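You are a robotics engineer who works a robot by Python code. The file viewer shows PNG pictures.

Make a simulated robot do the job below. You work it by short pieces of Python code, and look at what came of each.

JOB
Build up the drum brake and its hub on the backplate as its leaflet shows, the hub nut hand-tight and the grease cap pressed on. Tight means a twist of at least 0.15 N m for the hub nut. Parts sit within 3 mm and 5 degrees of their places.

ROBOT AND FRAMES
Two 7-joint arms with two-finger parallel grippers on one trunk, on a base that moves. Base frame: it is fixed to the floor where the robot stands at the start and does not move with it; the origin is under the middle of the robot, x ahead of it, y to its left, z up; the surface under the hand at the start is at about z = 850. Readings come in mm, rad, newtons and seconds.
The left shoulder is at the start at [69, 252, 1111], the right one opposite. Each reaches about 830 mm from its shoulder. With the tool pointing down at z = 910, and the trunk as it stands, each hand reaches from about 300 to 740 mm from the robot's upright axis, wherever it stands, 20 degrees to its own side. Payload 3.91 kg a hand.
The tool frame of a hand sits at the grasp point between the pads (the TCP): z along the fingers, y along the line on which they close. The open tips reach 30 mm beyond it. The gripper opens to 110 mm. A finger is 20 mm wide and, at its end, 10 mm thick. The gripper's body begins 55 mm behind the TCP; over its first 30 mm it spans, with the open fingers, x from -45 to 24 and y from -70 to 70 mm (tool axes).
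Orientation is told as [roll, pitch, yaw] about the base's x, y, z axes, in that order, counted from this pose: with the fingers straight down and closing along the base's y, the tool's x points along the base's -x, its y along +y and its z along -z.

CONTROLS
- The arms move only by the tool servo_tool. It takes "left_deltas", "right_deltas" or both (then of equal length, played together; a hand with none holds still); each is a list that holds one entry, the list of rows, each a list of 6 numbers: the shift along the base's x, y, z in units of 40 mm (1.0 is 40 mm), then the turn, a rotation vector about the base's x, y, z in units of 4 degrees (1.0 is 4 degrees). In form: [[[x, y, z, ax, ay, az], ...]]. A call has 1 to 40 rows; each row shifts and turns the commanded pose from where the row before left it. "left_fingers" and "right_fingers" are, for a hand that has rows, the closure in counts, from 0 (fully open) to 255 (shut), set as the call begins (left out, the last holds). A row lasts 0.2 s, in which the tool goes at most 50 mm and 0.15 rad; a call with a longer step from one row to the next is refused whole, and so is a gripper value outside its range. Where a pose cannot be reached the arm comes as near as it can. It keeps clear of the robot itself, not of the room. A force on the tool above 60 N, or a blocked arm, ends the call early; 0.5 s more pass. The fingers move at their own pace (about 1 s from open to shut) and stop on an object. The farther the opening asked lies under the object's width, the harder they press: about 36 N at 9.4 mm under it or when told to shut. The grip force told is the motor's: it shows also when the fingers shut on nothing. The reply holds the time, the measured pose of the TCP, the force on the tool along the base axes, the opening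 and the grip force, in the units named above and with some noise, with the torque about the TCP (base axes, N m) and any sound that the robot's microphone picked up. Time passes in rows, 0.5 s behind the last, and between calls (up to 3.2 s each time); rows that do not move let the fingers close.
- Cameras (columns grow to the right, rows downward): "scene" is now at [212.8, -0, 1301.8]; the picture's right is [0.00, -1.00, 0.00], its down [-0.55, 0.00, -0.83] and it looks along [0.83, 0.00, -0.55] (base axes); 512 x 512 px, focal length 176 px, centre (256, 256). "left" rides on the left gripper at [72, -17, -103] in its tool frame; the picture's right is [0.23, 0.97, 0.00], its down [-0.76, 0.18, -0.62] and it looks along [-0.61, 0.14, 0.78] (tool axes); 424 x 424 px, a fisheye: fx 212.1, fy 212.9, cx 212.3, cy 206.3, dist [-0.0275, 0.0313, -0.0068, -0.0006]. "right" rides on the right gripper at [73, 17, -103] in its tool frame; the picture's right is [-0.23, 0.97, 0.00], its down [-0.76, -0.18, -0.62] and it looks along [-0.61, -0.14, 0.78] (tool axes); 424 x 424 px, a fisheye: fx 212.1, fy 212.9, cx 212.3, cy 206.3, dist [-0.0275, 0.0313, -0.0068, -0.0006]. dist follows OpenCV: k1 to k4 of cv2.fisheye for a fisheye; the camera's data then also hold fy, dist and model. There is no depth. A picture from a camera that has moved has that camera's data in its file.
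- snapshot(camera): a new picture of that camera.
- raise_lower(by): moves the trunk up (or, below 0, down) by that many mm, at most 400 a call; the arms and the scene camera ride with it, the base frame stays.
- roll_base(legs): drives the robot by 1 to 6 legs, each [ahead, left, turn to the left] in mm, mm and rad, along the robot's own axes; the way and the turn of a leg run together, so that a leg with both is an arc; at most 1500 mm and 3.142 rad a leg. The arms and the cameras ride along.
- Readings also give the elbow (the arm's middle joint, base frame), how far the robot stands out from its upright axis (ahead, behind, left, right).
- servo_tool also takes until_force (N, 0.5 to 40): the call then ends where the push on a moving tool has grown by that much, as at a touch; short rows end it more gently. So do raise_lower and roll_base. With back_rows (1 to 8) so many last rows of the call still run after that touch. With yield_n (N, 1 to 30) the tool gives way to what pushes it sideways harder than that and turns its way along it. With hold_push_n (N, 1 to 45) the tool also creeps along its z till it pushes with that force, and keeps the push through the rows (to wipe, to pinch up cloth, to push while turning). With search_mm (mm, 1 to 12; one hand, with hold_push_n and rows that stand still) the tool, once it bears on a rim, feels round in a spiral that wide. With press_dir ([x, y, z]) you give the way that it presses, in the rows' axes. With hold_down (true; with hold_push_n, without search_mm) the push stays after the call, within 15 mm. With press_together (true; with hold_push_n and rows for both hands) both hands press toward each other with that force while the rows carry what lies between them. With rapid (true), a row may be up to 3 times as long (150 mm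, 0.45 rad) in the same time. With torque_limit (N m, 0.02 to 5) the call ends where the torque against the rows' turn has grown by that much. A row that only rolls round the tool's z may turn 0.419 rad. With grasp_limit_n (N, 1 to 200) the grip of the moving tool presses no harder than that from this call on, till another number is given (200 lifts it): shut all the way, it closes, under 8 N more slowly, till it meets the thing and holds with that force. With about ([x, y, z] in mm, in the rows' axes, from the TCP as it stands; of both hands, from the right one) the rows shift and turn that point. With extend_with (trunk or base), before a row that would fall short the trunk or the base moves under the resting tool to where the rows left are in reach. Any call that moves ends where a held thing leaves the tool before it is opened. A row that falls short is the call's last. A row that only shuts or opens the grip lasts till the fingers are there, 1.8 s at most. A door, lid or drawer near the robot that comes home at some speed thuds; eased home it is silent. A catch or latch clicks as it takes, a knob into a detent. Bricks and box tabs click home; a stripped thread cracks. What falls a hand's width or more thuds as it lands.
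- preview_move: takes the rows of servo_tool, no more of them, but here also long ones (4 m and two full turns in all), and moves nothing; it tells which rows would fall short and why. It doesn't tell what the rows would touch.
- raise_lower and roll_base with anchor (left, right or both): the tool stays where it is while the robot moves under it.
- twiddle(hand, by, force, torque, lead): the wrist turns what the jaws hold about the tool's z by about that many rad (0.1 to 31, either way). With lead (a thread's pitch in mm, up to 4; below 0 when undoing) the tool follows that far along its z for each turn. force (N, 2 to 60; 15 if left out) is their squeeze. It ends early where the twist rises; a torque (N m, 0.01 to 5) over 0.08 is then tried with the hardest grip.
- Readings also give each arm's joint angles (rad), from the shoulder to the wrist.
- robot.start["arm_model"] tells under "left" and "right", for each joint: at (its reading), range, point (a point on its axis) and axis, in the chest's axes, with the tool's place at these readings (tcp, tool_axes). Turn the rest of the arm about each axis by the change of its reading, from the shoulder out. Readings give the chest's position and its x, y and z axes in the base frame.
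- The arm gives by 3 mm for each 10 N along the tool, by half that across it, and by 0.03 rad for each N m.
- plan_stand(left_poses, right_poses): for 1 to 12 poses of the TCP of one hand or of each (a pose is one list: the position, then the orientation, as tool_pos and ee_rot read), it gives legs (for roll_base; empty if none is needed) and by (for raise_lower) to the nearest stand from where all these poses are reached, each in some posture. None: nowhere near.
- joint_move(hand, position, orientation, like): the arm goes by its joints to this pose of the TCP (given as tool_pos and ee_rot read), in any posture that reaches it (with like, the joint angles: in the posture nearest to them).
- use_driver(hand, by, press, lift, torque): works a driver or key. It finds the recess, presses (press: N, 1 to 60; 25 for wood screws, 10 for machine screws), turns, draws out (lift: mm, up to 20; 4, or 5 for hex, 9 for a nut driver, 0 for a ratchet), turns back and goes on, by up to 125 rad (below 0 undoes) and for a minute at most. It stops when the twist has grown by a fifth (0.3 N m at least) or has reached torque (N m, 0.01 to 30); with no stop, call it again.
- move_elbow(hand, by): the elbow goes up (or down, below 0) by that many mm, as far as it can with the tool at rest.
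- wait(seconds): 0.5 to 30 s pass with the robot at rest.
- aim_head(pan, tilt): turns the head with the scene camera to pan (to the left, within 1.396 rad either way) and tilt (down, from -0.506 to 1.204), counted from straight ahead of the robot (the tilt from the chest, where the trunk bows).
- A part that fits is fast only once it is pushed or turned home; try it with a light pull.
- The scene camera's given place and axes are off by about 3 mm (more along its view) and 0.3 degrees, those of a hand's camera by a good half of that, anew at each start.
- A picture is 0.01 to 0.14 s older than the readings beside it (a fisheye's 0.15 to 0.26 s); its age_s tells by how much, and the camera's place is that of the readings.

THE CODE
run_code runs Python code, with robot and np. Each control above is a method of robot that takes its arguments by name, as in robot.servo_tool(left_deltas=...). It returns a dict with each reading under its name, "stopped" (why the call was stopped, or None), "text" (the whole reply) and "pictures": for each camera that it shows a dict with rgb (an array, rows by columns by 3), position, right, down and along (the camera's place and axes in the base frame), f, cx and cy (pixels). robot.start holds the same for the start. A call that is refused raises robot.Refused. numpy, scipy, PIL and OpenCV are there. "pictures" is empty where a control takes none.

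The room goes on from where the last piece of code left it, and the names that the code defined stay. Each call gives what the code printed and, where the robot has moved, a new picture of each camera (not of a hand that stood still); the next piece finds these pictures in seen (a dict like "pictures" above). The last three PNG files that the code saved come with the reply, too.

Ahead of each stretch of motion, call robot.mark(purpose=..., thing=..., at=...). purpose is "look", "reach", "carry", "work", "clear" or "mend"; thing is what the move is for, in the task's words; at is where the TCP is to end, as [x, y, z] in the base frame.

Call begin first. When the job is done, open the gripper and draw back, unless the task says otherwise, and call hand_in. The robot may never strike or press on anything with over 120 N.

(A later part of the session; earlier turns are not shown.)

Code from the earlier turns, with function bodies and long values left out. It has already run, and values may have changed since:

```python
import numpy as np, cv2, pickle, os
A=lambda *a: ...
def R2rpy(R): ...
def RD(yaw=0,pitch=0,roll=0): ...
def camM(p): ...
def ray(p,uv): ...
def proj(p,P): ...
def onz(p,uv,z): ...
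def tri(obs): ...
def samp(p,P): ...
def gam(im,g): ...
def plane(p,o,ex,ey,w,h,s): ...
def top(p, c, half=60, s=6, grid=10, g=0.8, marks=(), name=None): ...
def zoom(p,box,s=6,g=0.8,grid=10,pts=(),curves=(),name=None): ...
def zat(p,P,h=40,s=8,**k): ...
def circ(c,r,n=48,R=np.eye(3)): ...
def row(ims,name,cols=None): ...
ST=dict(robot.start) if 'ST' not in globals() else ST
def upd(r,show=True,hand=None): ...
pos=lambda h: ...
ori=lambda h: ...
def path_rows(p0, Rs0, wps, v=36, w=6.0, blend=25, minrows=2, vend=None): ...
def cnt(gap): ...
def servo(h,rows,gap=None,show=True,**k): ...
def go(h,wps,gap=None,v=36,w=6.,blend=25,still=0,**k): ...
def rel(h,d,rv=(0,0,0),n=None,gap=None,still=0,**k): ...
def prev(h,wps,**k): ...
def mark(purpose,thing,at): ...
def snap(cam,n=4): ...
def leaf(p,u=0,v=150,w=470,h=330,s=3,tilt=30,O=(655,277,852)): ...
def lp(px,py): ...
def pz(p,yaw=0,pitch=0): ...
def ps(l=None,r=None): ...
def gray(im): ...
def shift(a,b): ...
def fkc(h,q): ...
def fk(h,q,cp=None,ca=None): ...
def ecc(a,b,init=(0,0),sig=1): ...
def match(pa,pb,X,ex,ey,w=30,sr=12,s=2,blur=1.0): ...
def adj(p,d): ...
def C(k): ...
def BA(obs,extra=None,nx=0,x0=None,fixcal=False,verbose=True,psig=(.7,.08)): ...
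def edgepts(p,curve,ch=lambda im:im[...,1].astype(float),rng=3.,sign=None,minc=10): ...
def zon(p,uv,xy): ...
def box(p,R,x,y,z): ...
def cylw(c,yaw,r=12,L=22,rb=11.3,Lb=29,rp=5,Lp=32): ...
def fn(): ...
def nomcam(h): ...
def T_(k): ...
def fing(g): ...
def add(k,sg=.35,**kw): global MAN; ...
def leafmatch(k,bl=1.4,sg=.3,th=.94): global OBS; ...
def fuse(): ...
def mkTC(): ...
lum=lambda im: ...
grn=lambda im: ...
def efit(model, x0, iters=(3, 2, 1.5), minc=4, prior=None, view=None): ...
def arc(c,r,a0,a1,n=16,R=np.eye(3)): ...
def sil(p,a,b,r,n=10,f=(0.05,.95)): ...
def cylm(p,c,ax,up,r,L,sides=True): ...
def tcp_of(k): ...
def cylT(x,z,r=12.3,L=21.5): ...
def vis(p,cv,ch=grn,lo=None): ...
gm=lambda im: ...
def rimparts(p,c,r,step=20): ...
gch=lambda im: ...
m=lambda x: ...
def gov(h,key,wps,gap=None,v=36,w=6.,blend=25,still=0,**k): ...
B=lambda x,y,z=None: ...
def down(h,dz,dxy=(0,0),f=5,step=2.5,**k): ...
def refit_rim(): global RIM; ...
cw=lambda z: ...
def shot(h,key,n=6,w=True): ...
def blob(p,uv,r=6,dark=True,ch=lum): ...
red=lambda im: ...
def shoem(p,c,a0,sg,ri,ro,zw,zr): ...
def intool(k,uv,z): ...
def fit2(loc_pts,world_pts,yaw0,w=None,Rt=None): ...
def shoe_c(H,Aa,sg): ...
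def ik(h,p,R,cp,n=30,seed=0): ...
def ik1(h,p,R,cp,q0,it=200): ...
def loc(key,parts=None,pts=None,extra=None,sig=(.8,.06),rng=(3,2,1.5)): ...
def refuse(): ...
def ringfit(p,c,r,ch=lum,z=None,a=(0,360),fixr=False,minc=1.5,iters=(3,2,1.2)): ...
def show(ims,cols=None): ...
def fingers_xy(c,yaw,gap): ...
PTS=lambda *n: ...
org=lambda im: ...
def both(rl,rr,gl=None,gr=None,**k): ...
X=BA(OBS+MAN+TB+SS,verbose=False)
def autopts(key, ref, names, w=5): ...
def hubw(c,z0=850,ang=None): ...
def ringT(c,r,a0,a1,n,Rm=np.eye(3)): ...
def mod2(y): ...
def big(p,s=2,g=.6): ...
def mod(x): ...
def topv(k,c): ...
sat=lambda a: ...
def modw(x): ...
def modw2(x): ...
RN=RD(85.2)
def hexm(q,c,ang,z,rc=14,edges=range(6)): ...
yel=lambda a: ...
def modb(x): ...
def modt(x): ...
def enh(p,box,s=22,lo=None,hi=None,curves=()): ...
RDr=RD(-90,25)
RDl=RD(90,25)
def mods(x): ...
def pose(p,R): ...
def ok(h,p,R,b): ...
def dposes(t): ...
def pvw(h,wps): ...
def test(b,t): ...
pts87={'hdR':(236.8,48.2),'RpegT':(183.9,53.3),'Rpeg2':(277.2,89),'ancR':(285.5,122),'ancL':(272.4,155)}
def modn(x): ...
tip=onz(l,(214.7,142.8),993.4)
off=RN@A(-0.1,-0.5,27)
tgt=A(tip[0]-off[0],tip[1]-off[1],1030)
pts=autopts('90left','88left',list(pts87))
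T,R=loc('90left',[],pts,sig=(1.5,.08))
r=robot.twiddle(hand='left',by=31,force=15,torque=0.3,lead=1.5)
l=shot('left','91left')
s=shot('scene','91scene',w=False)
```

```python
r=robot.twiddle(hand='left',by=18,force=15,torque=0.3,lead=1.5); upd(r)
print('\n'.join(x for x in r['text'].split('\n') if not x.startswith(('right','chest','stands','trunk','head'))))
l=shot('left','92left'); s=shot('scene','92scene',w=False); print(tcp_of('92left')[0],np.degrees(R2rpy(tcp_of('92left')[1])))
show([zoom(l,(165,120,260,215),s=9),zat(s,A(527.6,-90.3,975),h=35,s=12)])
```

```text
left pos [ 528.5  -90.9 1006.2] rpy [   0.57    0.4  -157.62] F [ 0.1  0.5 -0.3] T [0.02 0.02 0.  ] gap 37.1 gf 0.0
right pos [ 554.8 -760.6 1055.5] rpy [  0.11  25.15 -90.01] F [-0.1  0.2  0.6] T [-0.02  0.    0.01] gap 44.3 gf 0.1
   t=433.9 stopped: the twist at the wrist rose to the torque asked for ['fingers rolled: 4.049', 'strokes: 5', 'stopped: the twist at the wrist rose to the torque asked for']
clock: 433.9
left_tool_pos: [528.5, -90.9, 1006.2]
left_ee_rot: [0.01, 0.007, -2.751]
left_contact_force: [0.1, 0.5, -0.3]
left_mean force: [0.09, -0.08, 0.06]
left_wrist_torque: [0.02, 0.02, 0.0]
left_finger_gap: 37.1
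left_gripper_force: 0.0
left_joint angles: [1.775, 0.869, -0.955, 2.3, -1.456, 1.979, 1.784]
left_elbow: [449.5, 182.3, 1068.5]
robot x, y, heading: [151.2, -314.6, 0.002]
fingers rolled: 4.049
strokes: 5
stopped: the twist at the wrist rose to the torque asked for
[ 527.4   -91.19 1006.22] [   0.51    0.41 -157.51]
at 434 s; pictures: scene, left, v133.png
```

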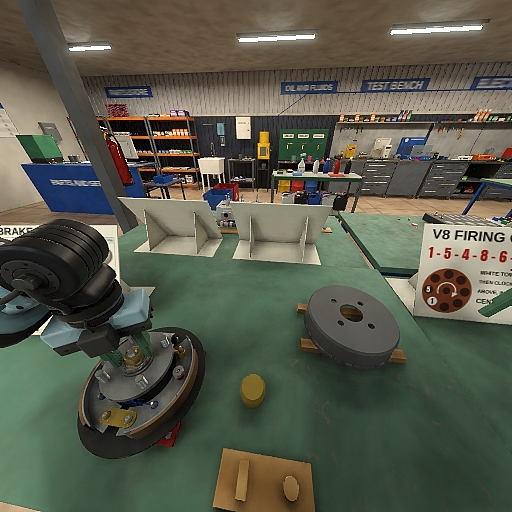

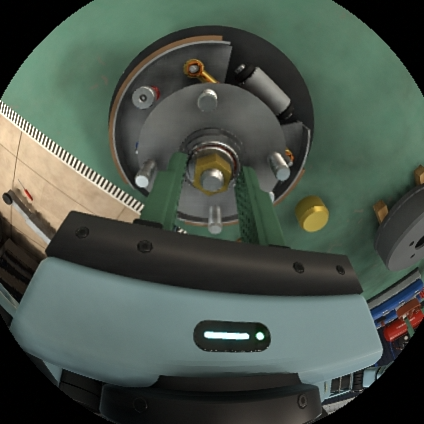

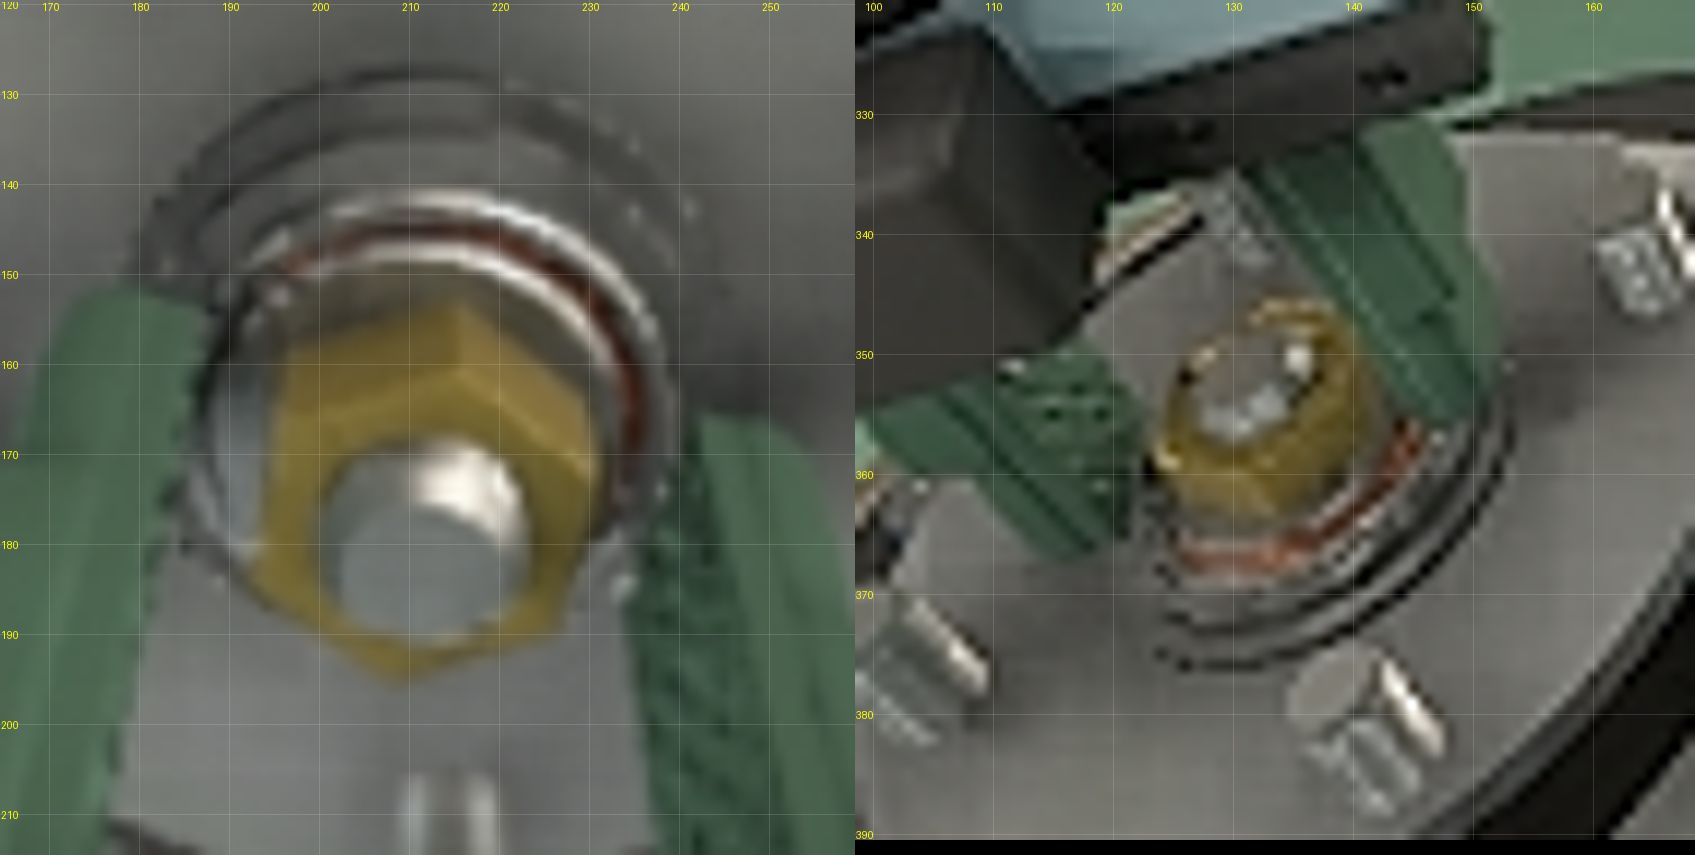

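```python
names=['hdL','LpegT','RpegT','sp','hdR','ancL','ancR','Lpeg2']
show([zoom(C('92left'),(115,50,310,240),s=7,pts=[X[n] for n in names])])
show([zoom(C('91left'),(115,45,310,240),s=7,pts=[X[n] for n in names])])
show([zoom(C('88right'),(185,0,345,120),s=7),zoom(C('88scene'),(295,278,410,372),s=7)])
```

```text
at 434 s; pictures: v134.png, v135.png, v136.png
```

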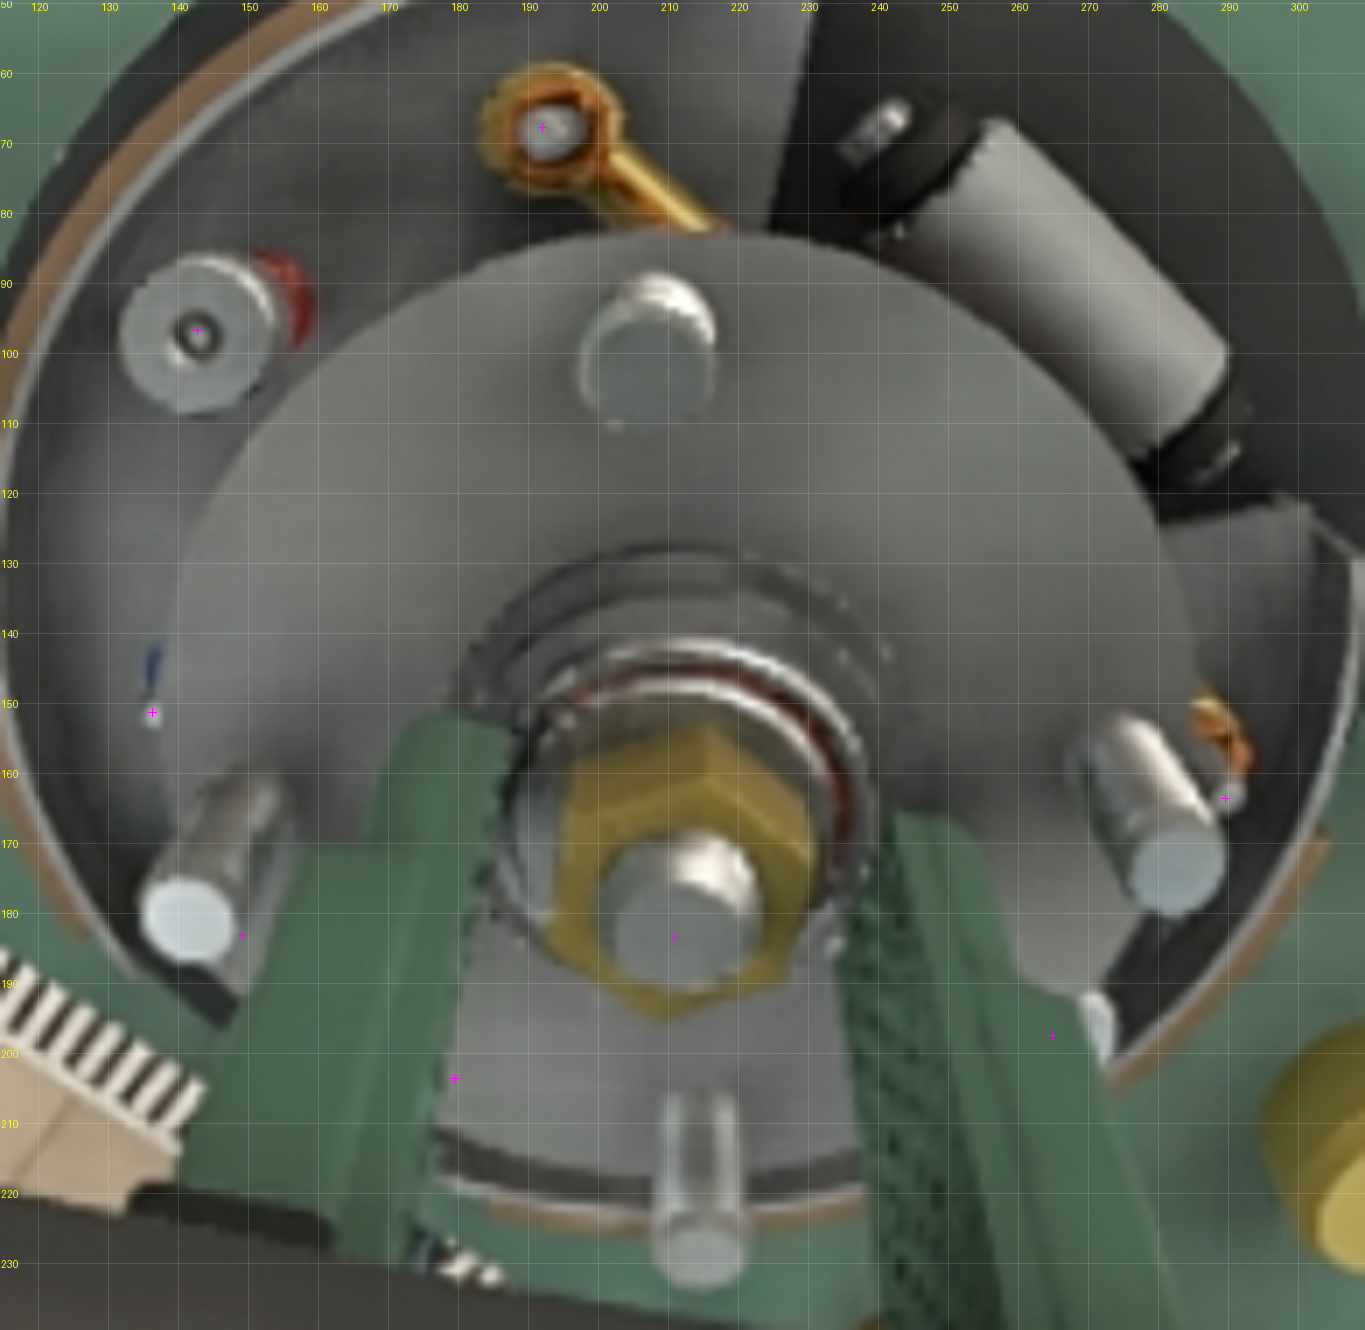

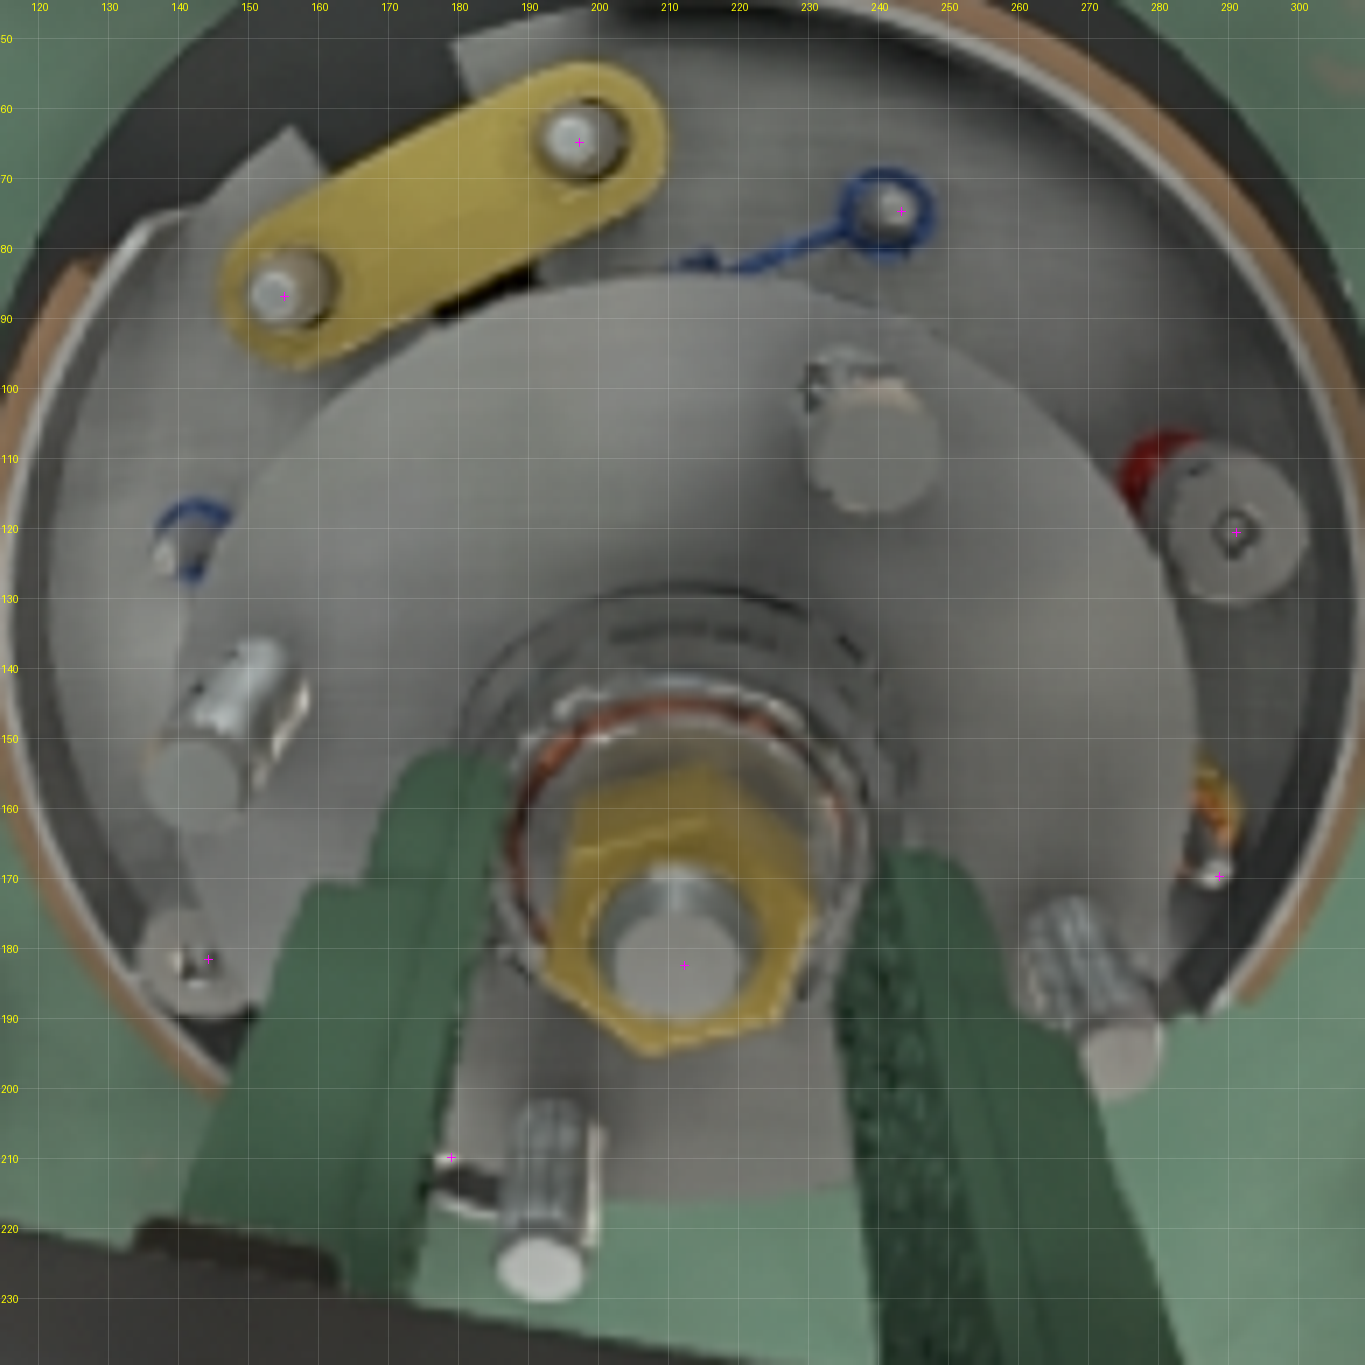

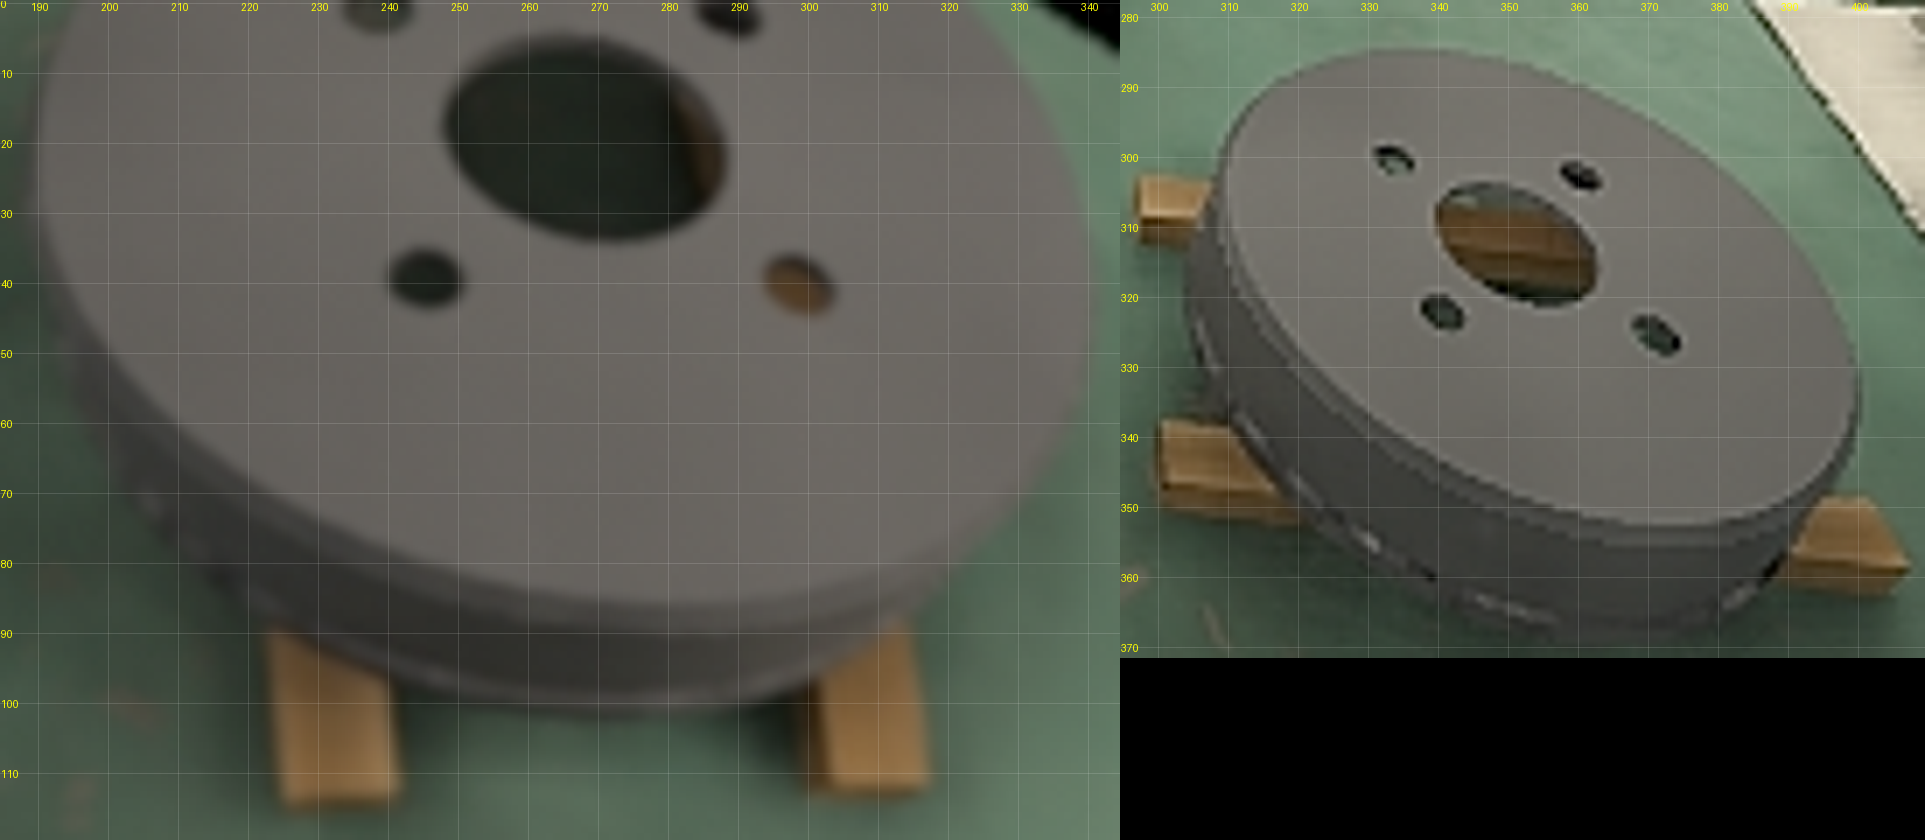

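```python
loc('92left',[],{'hdL':(142.6,97.6),'LpegT':(192.2,68.6),'RpegT':(289.8,163.2),'sp':(211.2,183.0),'Lpeg2':(136.2,151.6)},sig=(1.5,.08))
loc('91left',[],{'hdL':(290.7,120.7),'LpegT':(287.8,169.5),'sp':(211.1,182.7),'ancL':(196.2,64.2),'ancR':(153.9,86.6),'Lpeg2':(242.3,74.5),'Rpeg2':(137.8,124.4)},sig=(1.5,.08))
a,b=C('92left'),C('91left')
uv92=[(207.2,102.6),(282.6,174.2),(214.4,228.7),(141.3,181.1)]; uv91=[(239.2,109.7),(274.2,196.2),(191.7,225.9),(142.3,156.8)]
S92=np.array([onz(a,u,985) for u in uv92]); S91=np.array([onz(b,u,985) for u in uv91])
STUD=[]
for i in range(4):
    j=np.argmin(np.linalg.norm(S91-S92[i],axis=1)); Pn,res=tri([(a,uv92[i]),(b,uv91[j])]); STUD.append(Pn); print(Pn,res)
STUD=np.array(STUD); cS=STUD.mean(0); d=STUD-cS; print(cS,np.linalg.norm(d[:,:2],axis=1),np.degrees(np.arctan2(d[:,1],d[:,0]))%90)
def modst(x): return [(a,arc(A(x[0],x[1],STUD[3][2]),x[2],0,360,24),lum,0)]
efit(modst,[STUD[3][0],STUD[3][1],5.5])
def drum(x,q,parts):
    c=A(x[0],x[1],x[2]); o=[]
    for k in parts.get('h',[]): o.append((q,arc(c+50*A(np.cos(np.radians(x[3]+90*k)),np.sin(np.radians(x[3]+90*k)),0),x[4],0,360,16),lum,0))
    if 'b' in parts: o.append((q,arc(c,x[5],parts['b'][0],parts['b'][1],24),lum,0))
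    for (a0,a1) in parts.get('t',[]): o.append((q,arc(c,x[6],a0,a1,24),lum,0))
    return o
qs,qr,q6=C('88scene'),C('88right'),C('6scene')
md=lambda x:drum(x,qs,{'h':range(4),'b':(60,240),'t':[(100,230)]})+drum(x,qr,{'h':[2,3],'b':(130,360),'t':[(190,290)]})
xd=efit(md,[662.2,-560.9,930,37.8,6.5,29,105.5],minc=1.5)
show([zoom(qr,(185,0,345,120),s=7,curves=[m[1] for m in md(xd) if m[0] is qr]+[arc(A(xd[0],xd[1],xd[2]-4),109.5,180,320,30),arc(A(xd[0],xd[1],878),109.5,180,320,30)]),zoom(qs,(295,278,410,372),s=7,curves=[m[1] for m in md(xd) if m[0] is qs]+[arc(A(xd[0],xd[1],xd[2]-4),109.5,80,250,30),arc(A(xd[0],xd[1],878),109.5,80,250,30)])])
```

```text
92left d [-0.14  0.03 -0.61  0.01 -0.01  0.07] parts [] pt res [ 0.37 -0.39 -0.14 -0.43 -0.32  0.35 -0.13  0.46  0.34 -0.09] rms 0.78
   tcp [ 527.62  -90.84 1006.7 ] rpy [   0.54    0.43 -157.57] reading [ 528.5  -90.8 1006.2]
91left d [ 0.78 -0.25  0.81 -0.01  0.04 -0.  ] parts [] pt res [-0.15 -0.39  0.35  0.31 -0.16 -0.02 -0.02  0.23 -0.09  0.1   0.02 -0.16  0.65 -0.05] rms 0.66
   tcp [ 528.1   -89.79 1007.95] rpy [  0.15  -0.26 -45.11] reading [ 526.7  -89.9 1009.2]
[567.62 -58.97 984.49] [0.32, 0.25]
[ 559.36 -129.21  985.06] [0.37, 0.32]
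[ 489.56 -120.83  985.07] [0.03, 0.03]
[497.07 -51.27 985.08] [0.22, 0.26]
[528.4  -90.07 984.93] [50.06 49.91 49.55 49.87] [38.41 38.34 38.38 38.92]
fit [497.09 -51.11   4.98] rms 0.13 n [24]
fit [ 662.16 -559.77  931.14   38.28    6.93   27.39  104.  ] rms 0.27 n [14, 16, 16, 16, 24, 24, 16, 16, 24, 24]
at 434 s; pictures: v137.png
```

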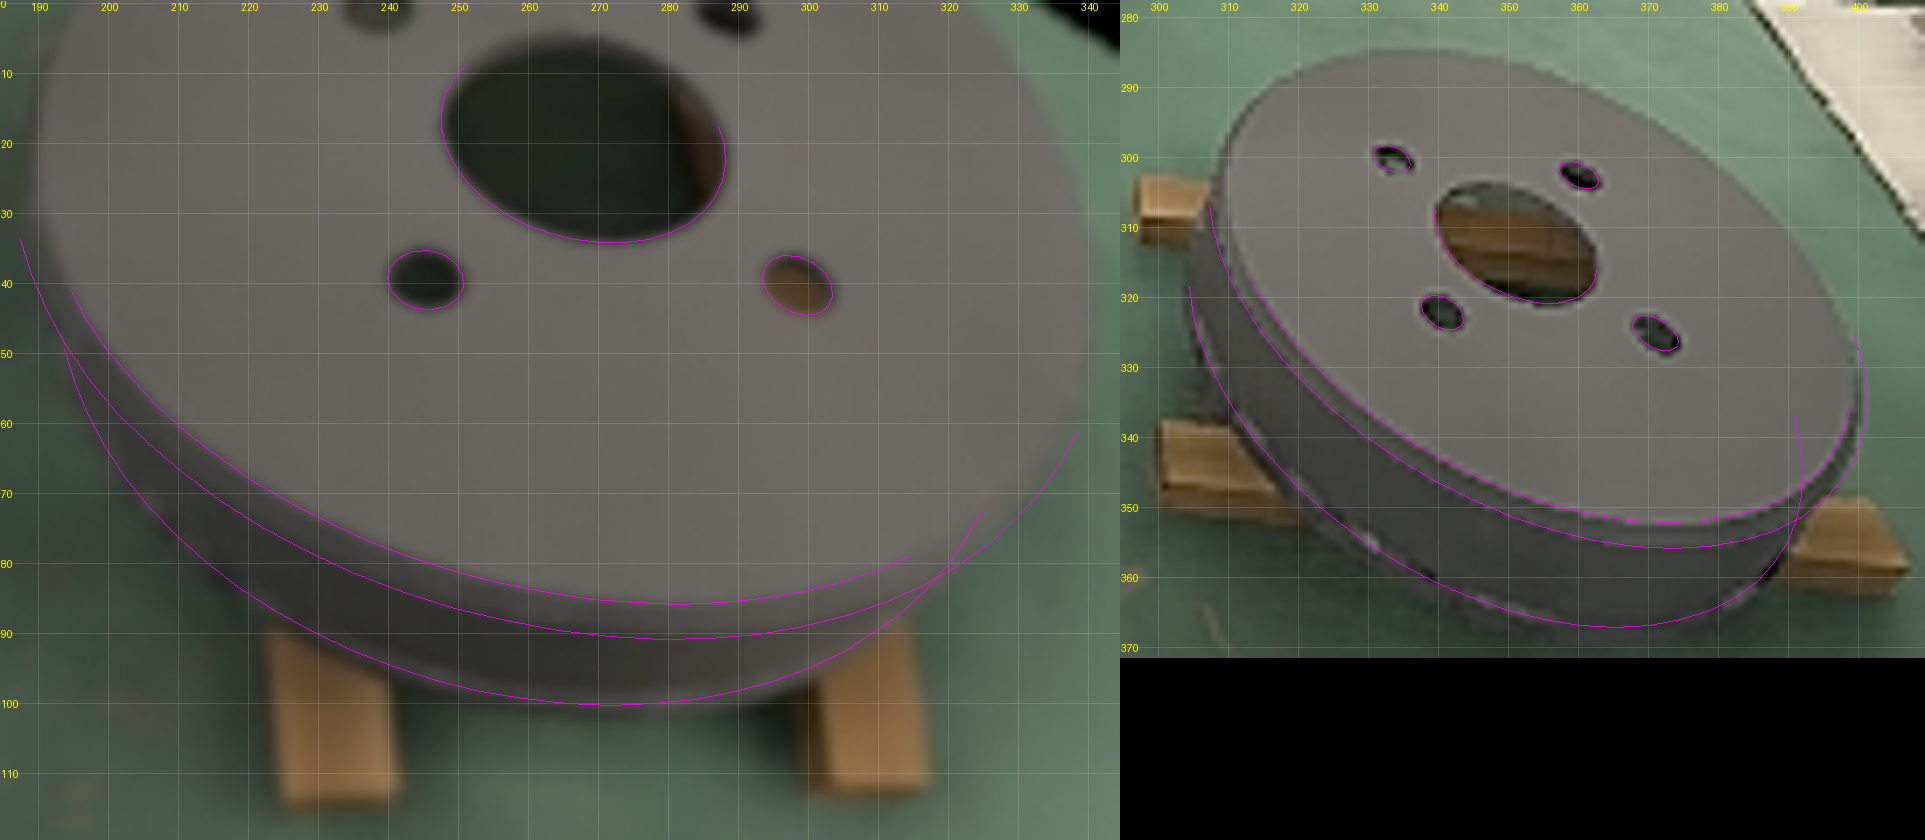

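```python
Dc=A(662.2,-560.0,930.6); dG=114.7
p0=pos('left'); R0_=ori('left')
wl=[(A(560,-190,1050),RD(160,6)),(A(640,-400,1010),RD(100,22)),(A(Dc[0],Dc[1]+dG+12,972),RDl)]
wr=[(A(640,-715,1005),RDr),(A(Dc[0],Dc[1]-dG-12,972),RDr)]
print(pvw('left',[(p0+[0,0,36],R0_)]+wl+[(A(Dc[0],Dc[1]+dG,921),RDl)]),pvw('right',wr+[(A(Dc[0],Dc[1]-dG,921),RDr)]))
```

```text
every row is in reach every row is in reach
at 434 s; pictures: scene
```

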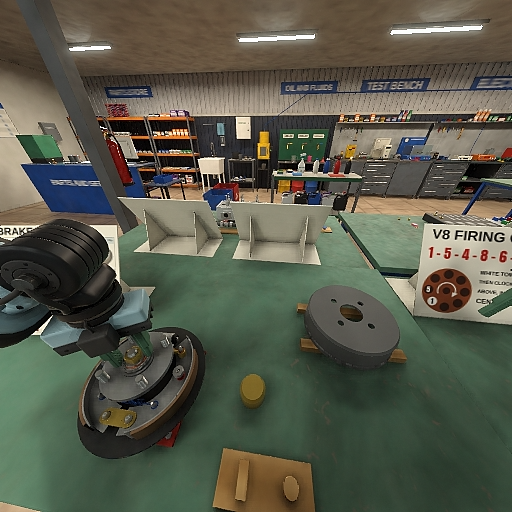

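```python
mark('clear','hub nut',[528,-91,1042])
r=servo('left',[[0,0,.3,0,0,0],[0,0,.6,0,0,0]])
mark('reach','drum',[662.2,-445.3,921])
rl=path_rows(pos('left'),ori('left'),wl,34,7,50)
rr=path_rows(pos('right'),ori('right'),wr,14,6,40)
print(len(rl),len(rr))
r=both(rl,rr,110,110)
l=shot('left','93left'); p=shot('right','93right',w=False); s=shot('scene','93scene',w=False)
show([big(l),big(p)])
```

```text
left pos [ 527.5  -89.8 1042.5] rpy [   0.46    0.4  -157.51] F [0.1 0.3 0.3] T [ 0.02 -0.03 -0.03] gap 37.1 gf 0.0
   t=435.3 stopped: None ["left joints allow a turn about the tool's z of: [4.712, -1.222]"]
19 14
left pos [ 663.3 -433.6  972.3] rpy [ 0.06 25.21 90.18] F [-0.3 -0.7  0. ] T [0.01 0.   0.  ] gap 110.0 gf 0.1
right pos [ 660.9 -687.4  971.3] rpy [ -0.06  25.04 -90.01] F [-0.1 -0.1  0.1] T [ 0.02  0.01 -0.01] gap 110.1 gf 0.1
   t=439.4 stopped: None ["left joints allow a turn about the tool's z of: [2.618, -3.142]", "right joints allow a turn about the tool's z of: [4.189, -1.745]"]
at 440 s; pictures: scene, right, left, v138.png
```

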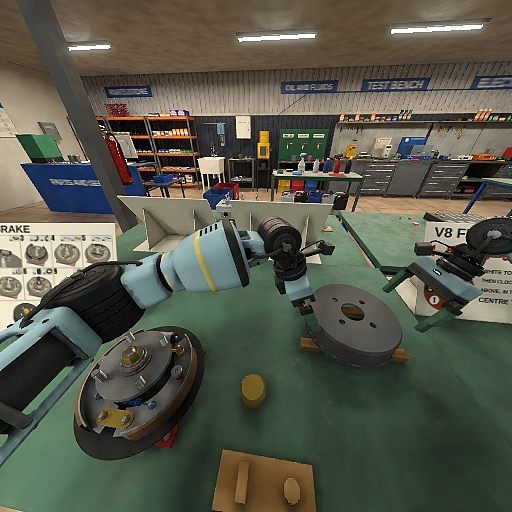

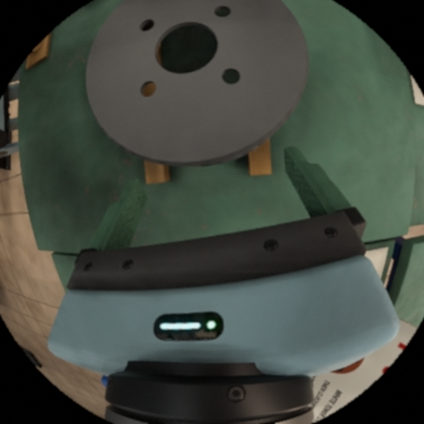

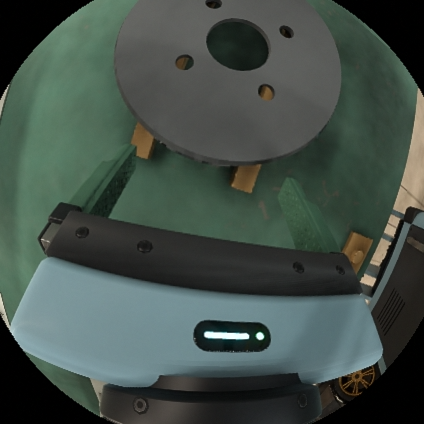

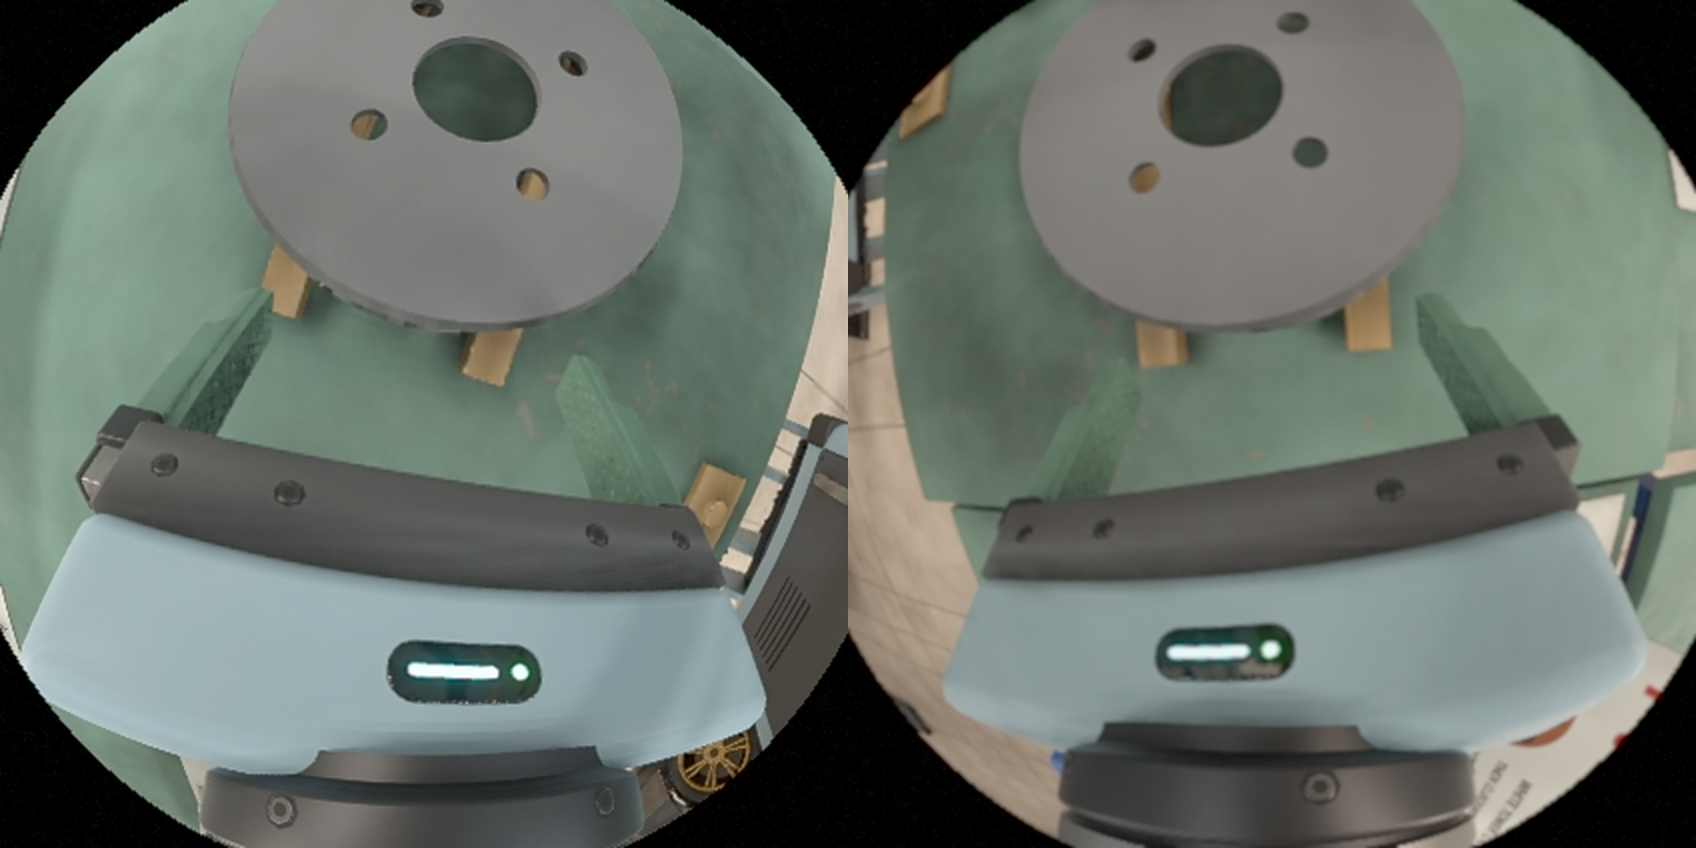

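```python
ql,qr=C('93left'),C('93right')
def drumL(x,q,side):
    # side +1: seen from +y (left hand), -1: from the right
    c=A(x[0],x[1],x[2]); o=[]; a0=90*side
    for k in range(4):
        an=x[3]+90*k; h=c+50*A(np.cos(np.radians(an)),np.sin(np.radians(an)),0)
        v=q['position']-h; av=np.degrees(np.arctan2(v[1],v[0]))
        if proj(q,h[None])[0][1]>6: o.append((q,arc(h,x[4],av-100,av+100,12),lum,0))
    o.append((q,arc(c,x[5],a0-100,a0+100,30),lum,0))
    o+=[(q,arc(c-[0,0,4],x[6],a0+b0,a0+b0+35,14),gm,0) for b0 in (-85,50)]
    return o
XD={}
for h,q,side in (('left',ql,1),('right',qr,-1)):
    XD[h]=efit(lambda x:drumL(x,q,side),[662.2,-560,930.6,38.3,7,27.4,108],minc=1.2); print(h,tcp_of('93'+h)[0])
show([zoom(ql,(105,0,350,200),s=4,curves=[m[1] for m in drumL(XD['left'],ql,1)]),zoom(qr,(75,0,320,200),s=4,curves=[m[1] for m in drumL(XD['right'],qr,-1)])])
```

```text
fit [ 661.69 -559.39  931.03   38.      7.31   27.68  107.02] rms 0.31 n [12, 10, 12, 28, 14, 14]
left [ 661.67 -433.    971.54]
fit [ 661.53 -560.48  930.84   38.03    7.12   27.52  107.3 ] rms 0.22 n [12, 12, 12, 12, 30, 14, 14]
right [ 660.99 -687.6   971.66]
at 440 s; pictures: v139.png
```

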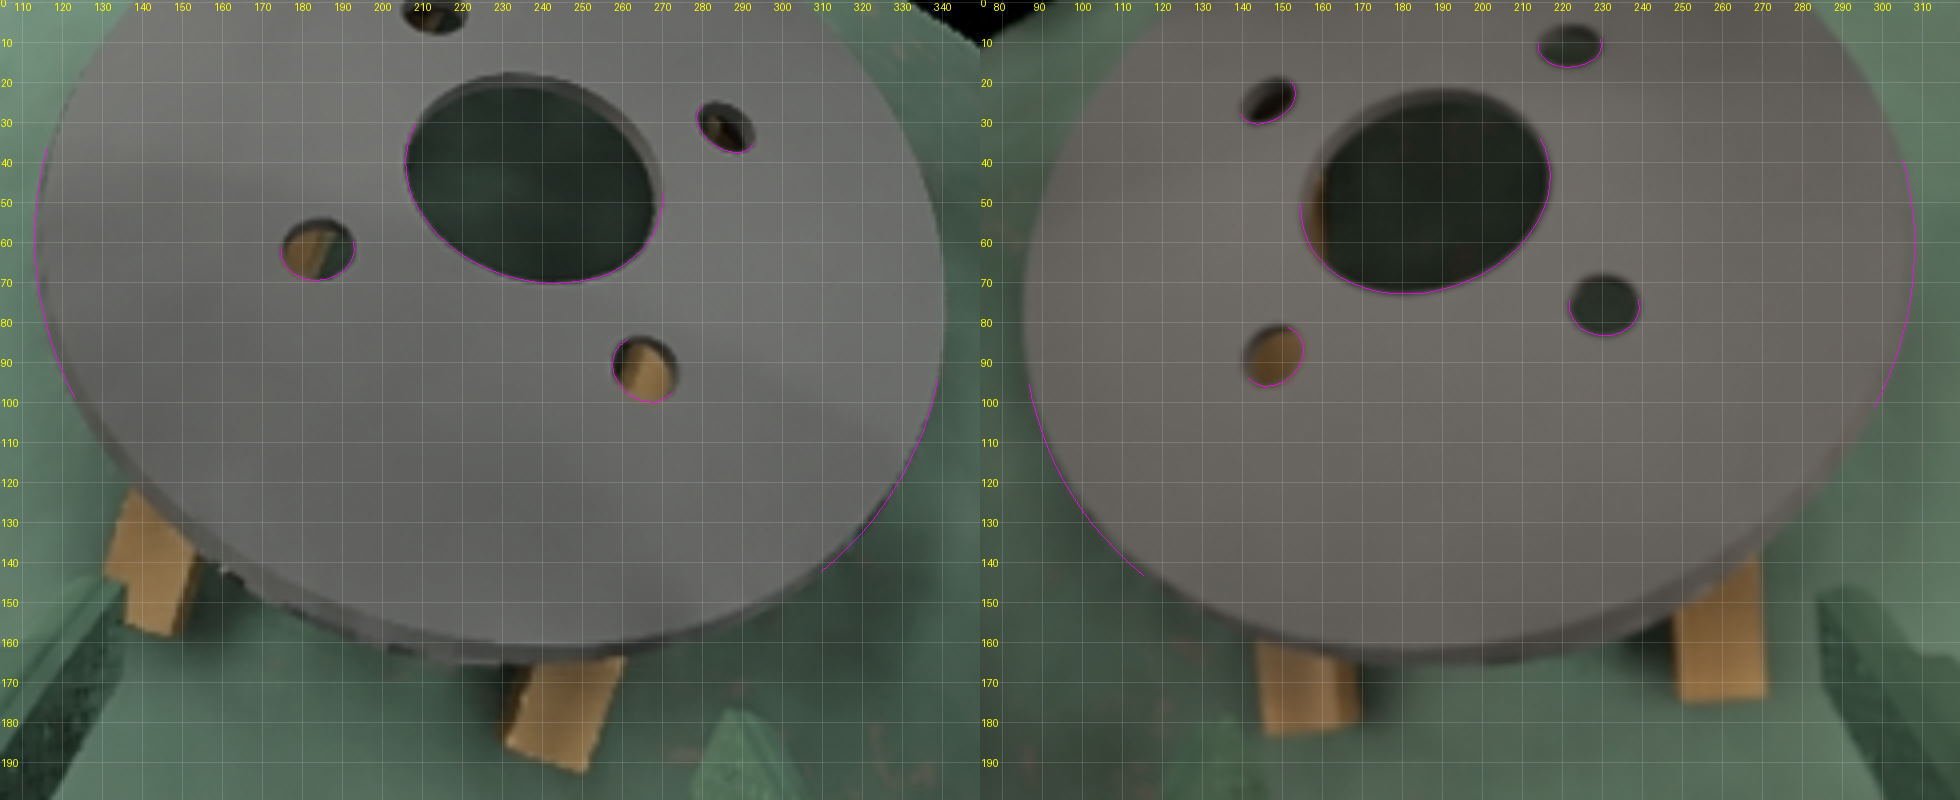

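```python
dG=113.8
T,R=tcp_of('93left'); c=XD['left']; rl=path_rows(T,R,[(A(c[0],c[1]+dG+7,945),RDl),(A(c[0],c[1]+dG+2.2,c[2]-9),RDl)],18,6,10)
T,R=tcp_of('93right'); c=XD['right']; rr=path_rows(T,R,[(A(c[0],c[1]-dG-7,945),RDr),(A(c[0],c[1]-dG-2.2,c[2]-9),RDr)],18,6,10)
r=both(rl,rr)
l=shot('left','94left'); p=shot('right','94right',w=False); s=shot('scene','94scene',w=False)
for h,side in (('left',1),('right',-1)):
    q=C('94'+h); x=efit(lambda x:drumL(x,q,side),XD[h],minc=1.2,prior=[3,3,3,1,.05,.05,.05]); T,R=tcp_of('94'+h)
    print(h,T,T-x[:3],[round(float(np.linalg.norm((T+R@A(10,sg*55,30)-x[:3])[:2])),1) for sg in (1,-1)])
show([big(l),big(p)])
```

```text
left pos [ 663.3 -443.8  923.7] rpy [ 0.   24.69 89.84] F [0.  0.  0.1] T [-0.04  0.03 -0.03] gap 110.0 gf 0.1
right pos [ 662.  -676.   921.9] rpy [ -0.06  25.04 -90.01] F [-0.2  0.1 -0.7] T [-0.01  0.02  0.03] gap 110.1 gf 0.1
   t=441.3 stopped: None ["left joints allow a turn about the tool's z of: [2.618, -3.316]", "right joints allow a turn about the tool's z of: [4.189, -1.745]"]
fit [ 661.72 -560.12  931.56   37.88    7.37   27.76  107.02] rms 0.26 n [12, 11, 12, 29, 14, 14]
left [ 661.78 -444.41  923.31] [  0.06 115.71  -8.26] [109.2, 108.8]
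fit [ 661.96 -559.97  931.13   38.06    7.18   27.6   107.27] rms 0.29 n [12, 12, 30, 14, 14]
right [ 661.9  -676.48  921.85] [  -0.06 -116.5    -9.28] [109.5, 109.6]
at 442 s; pictures: scene, right, left, v140.png
```

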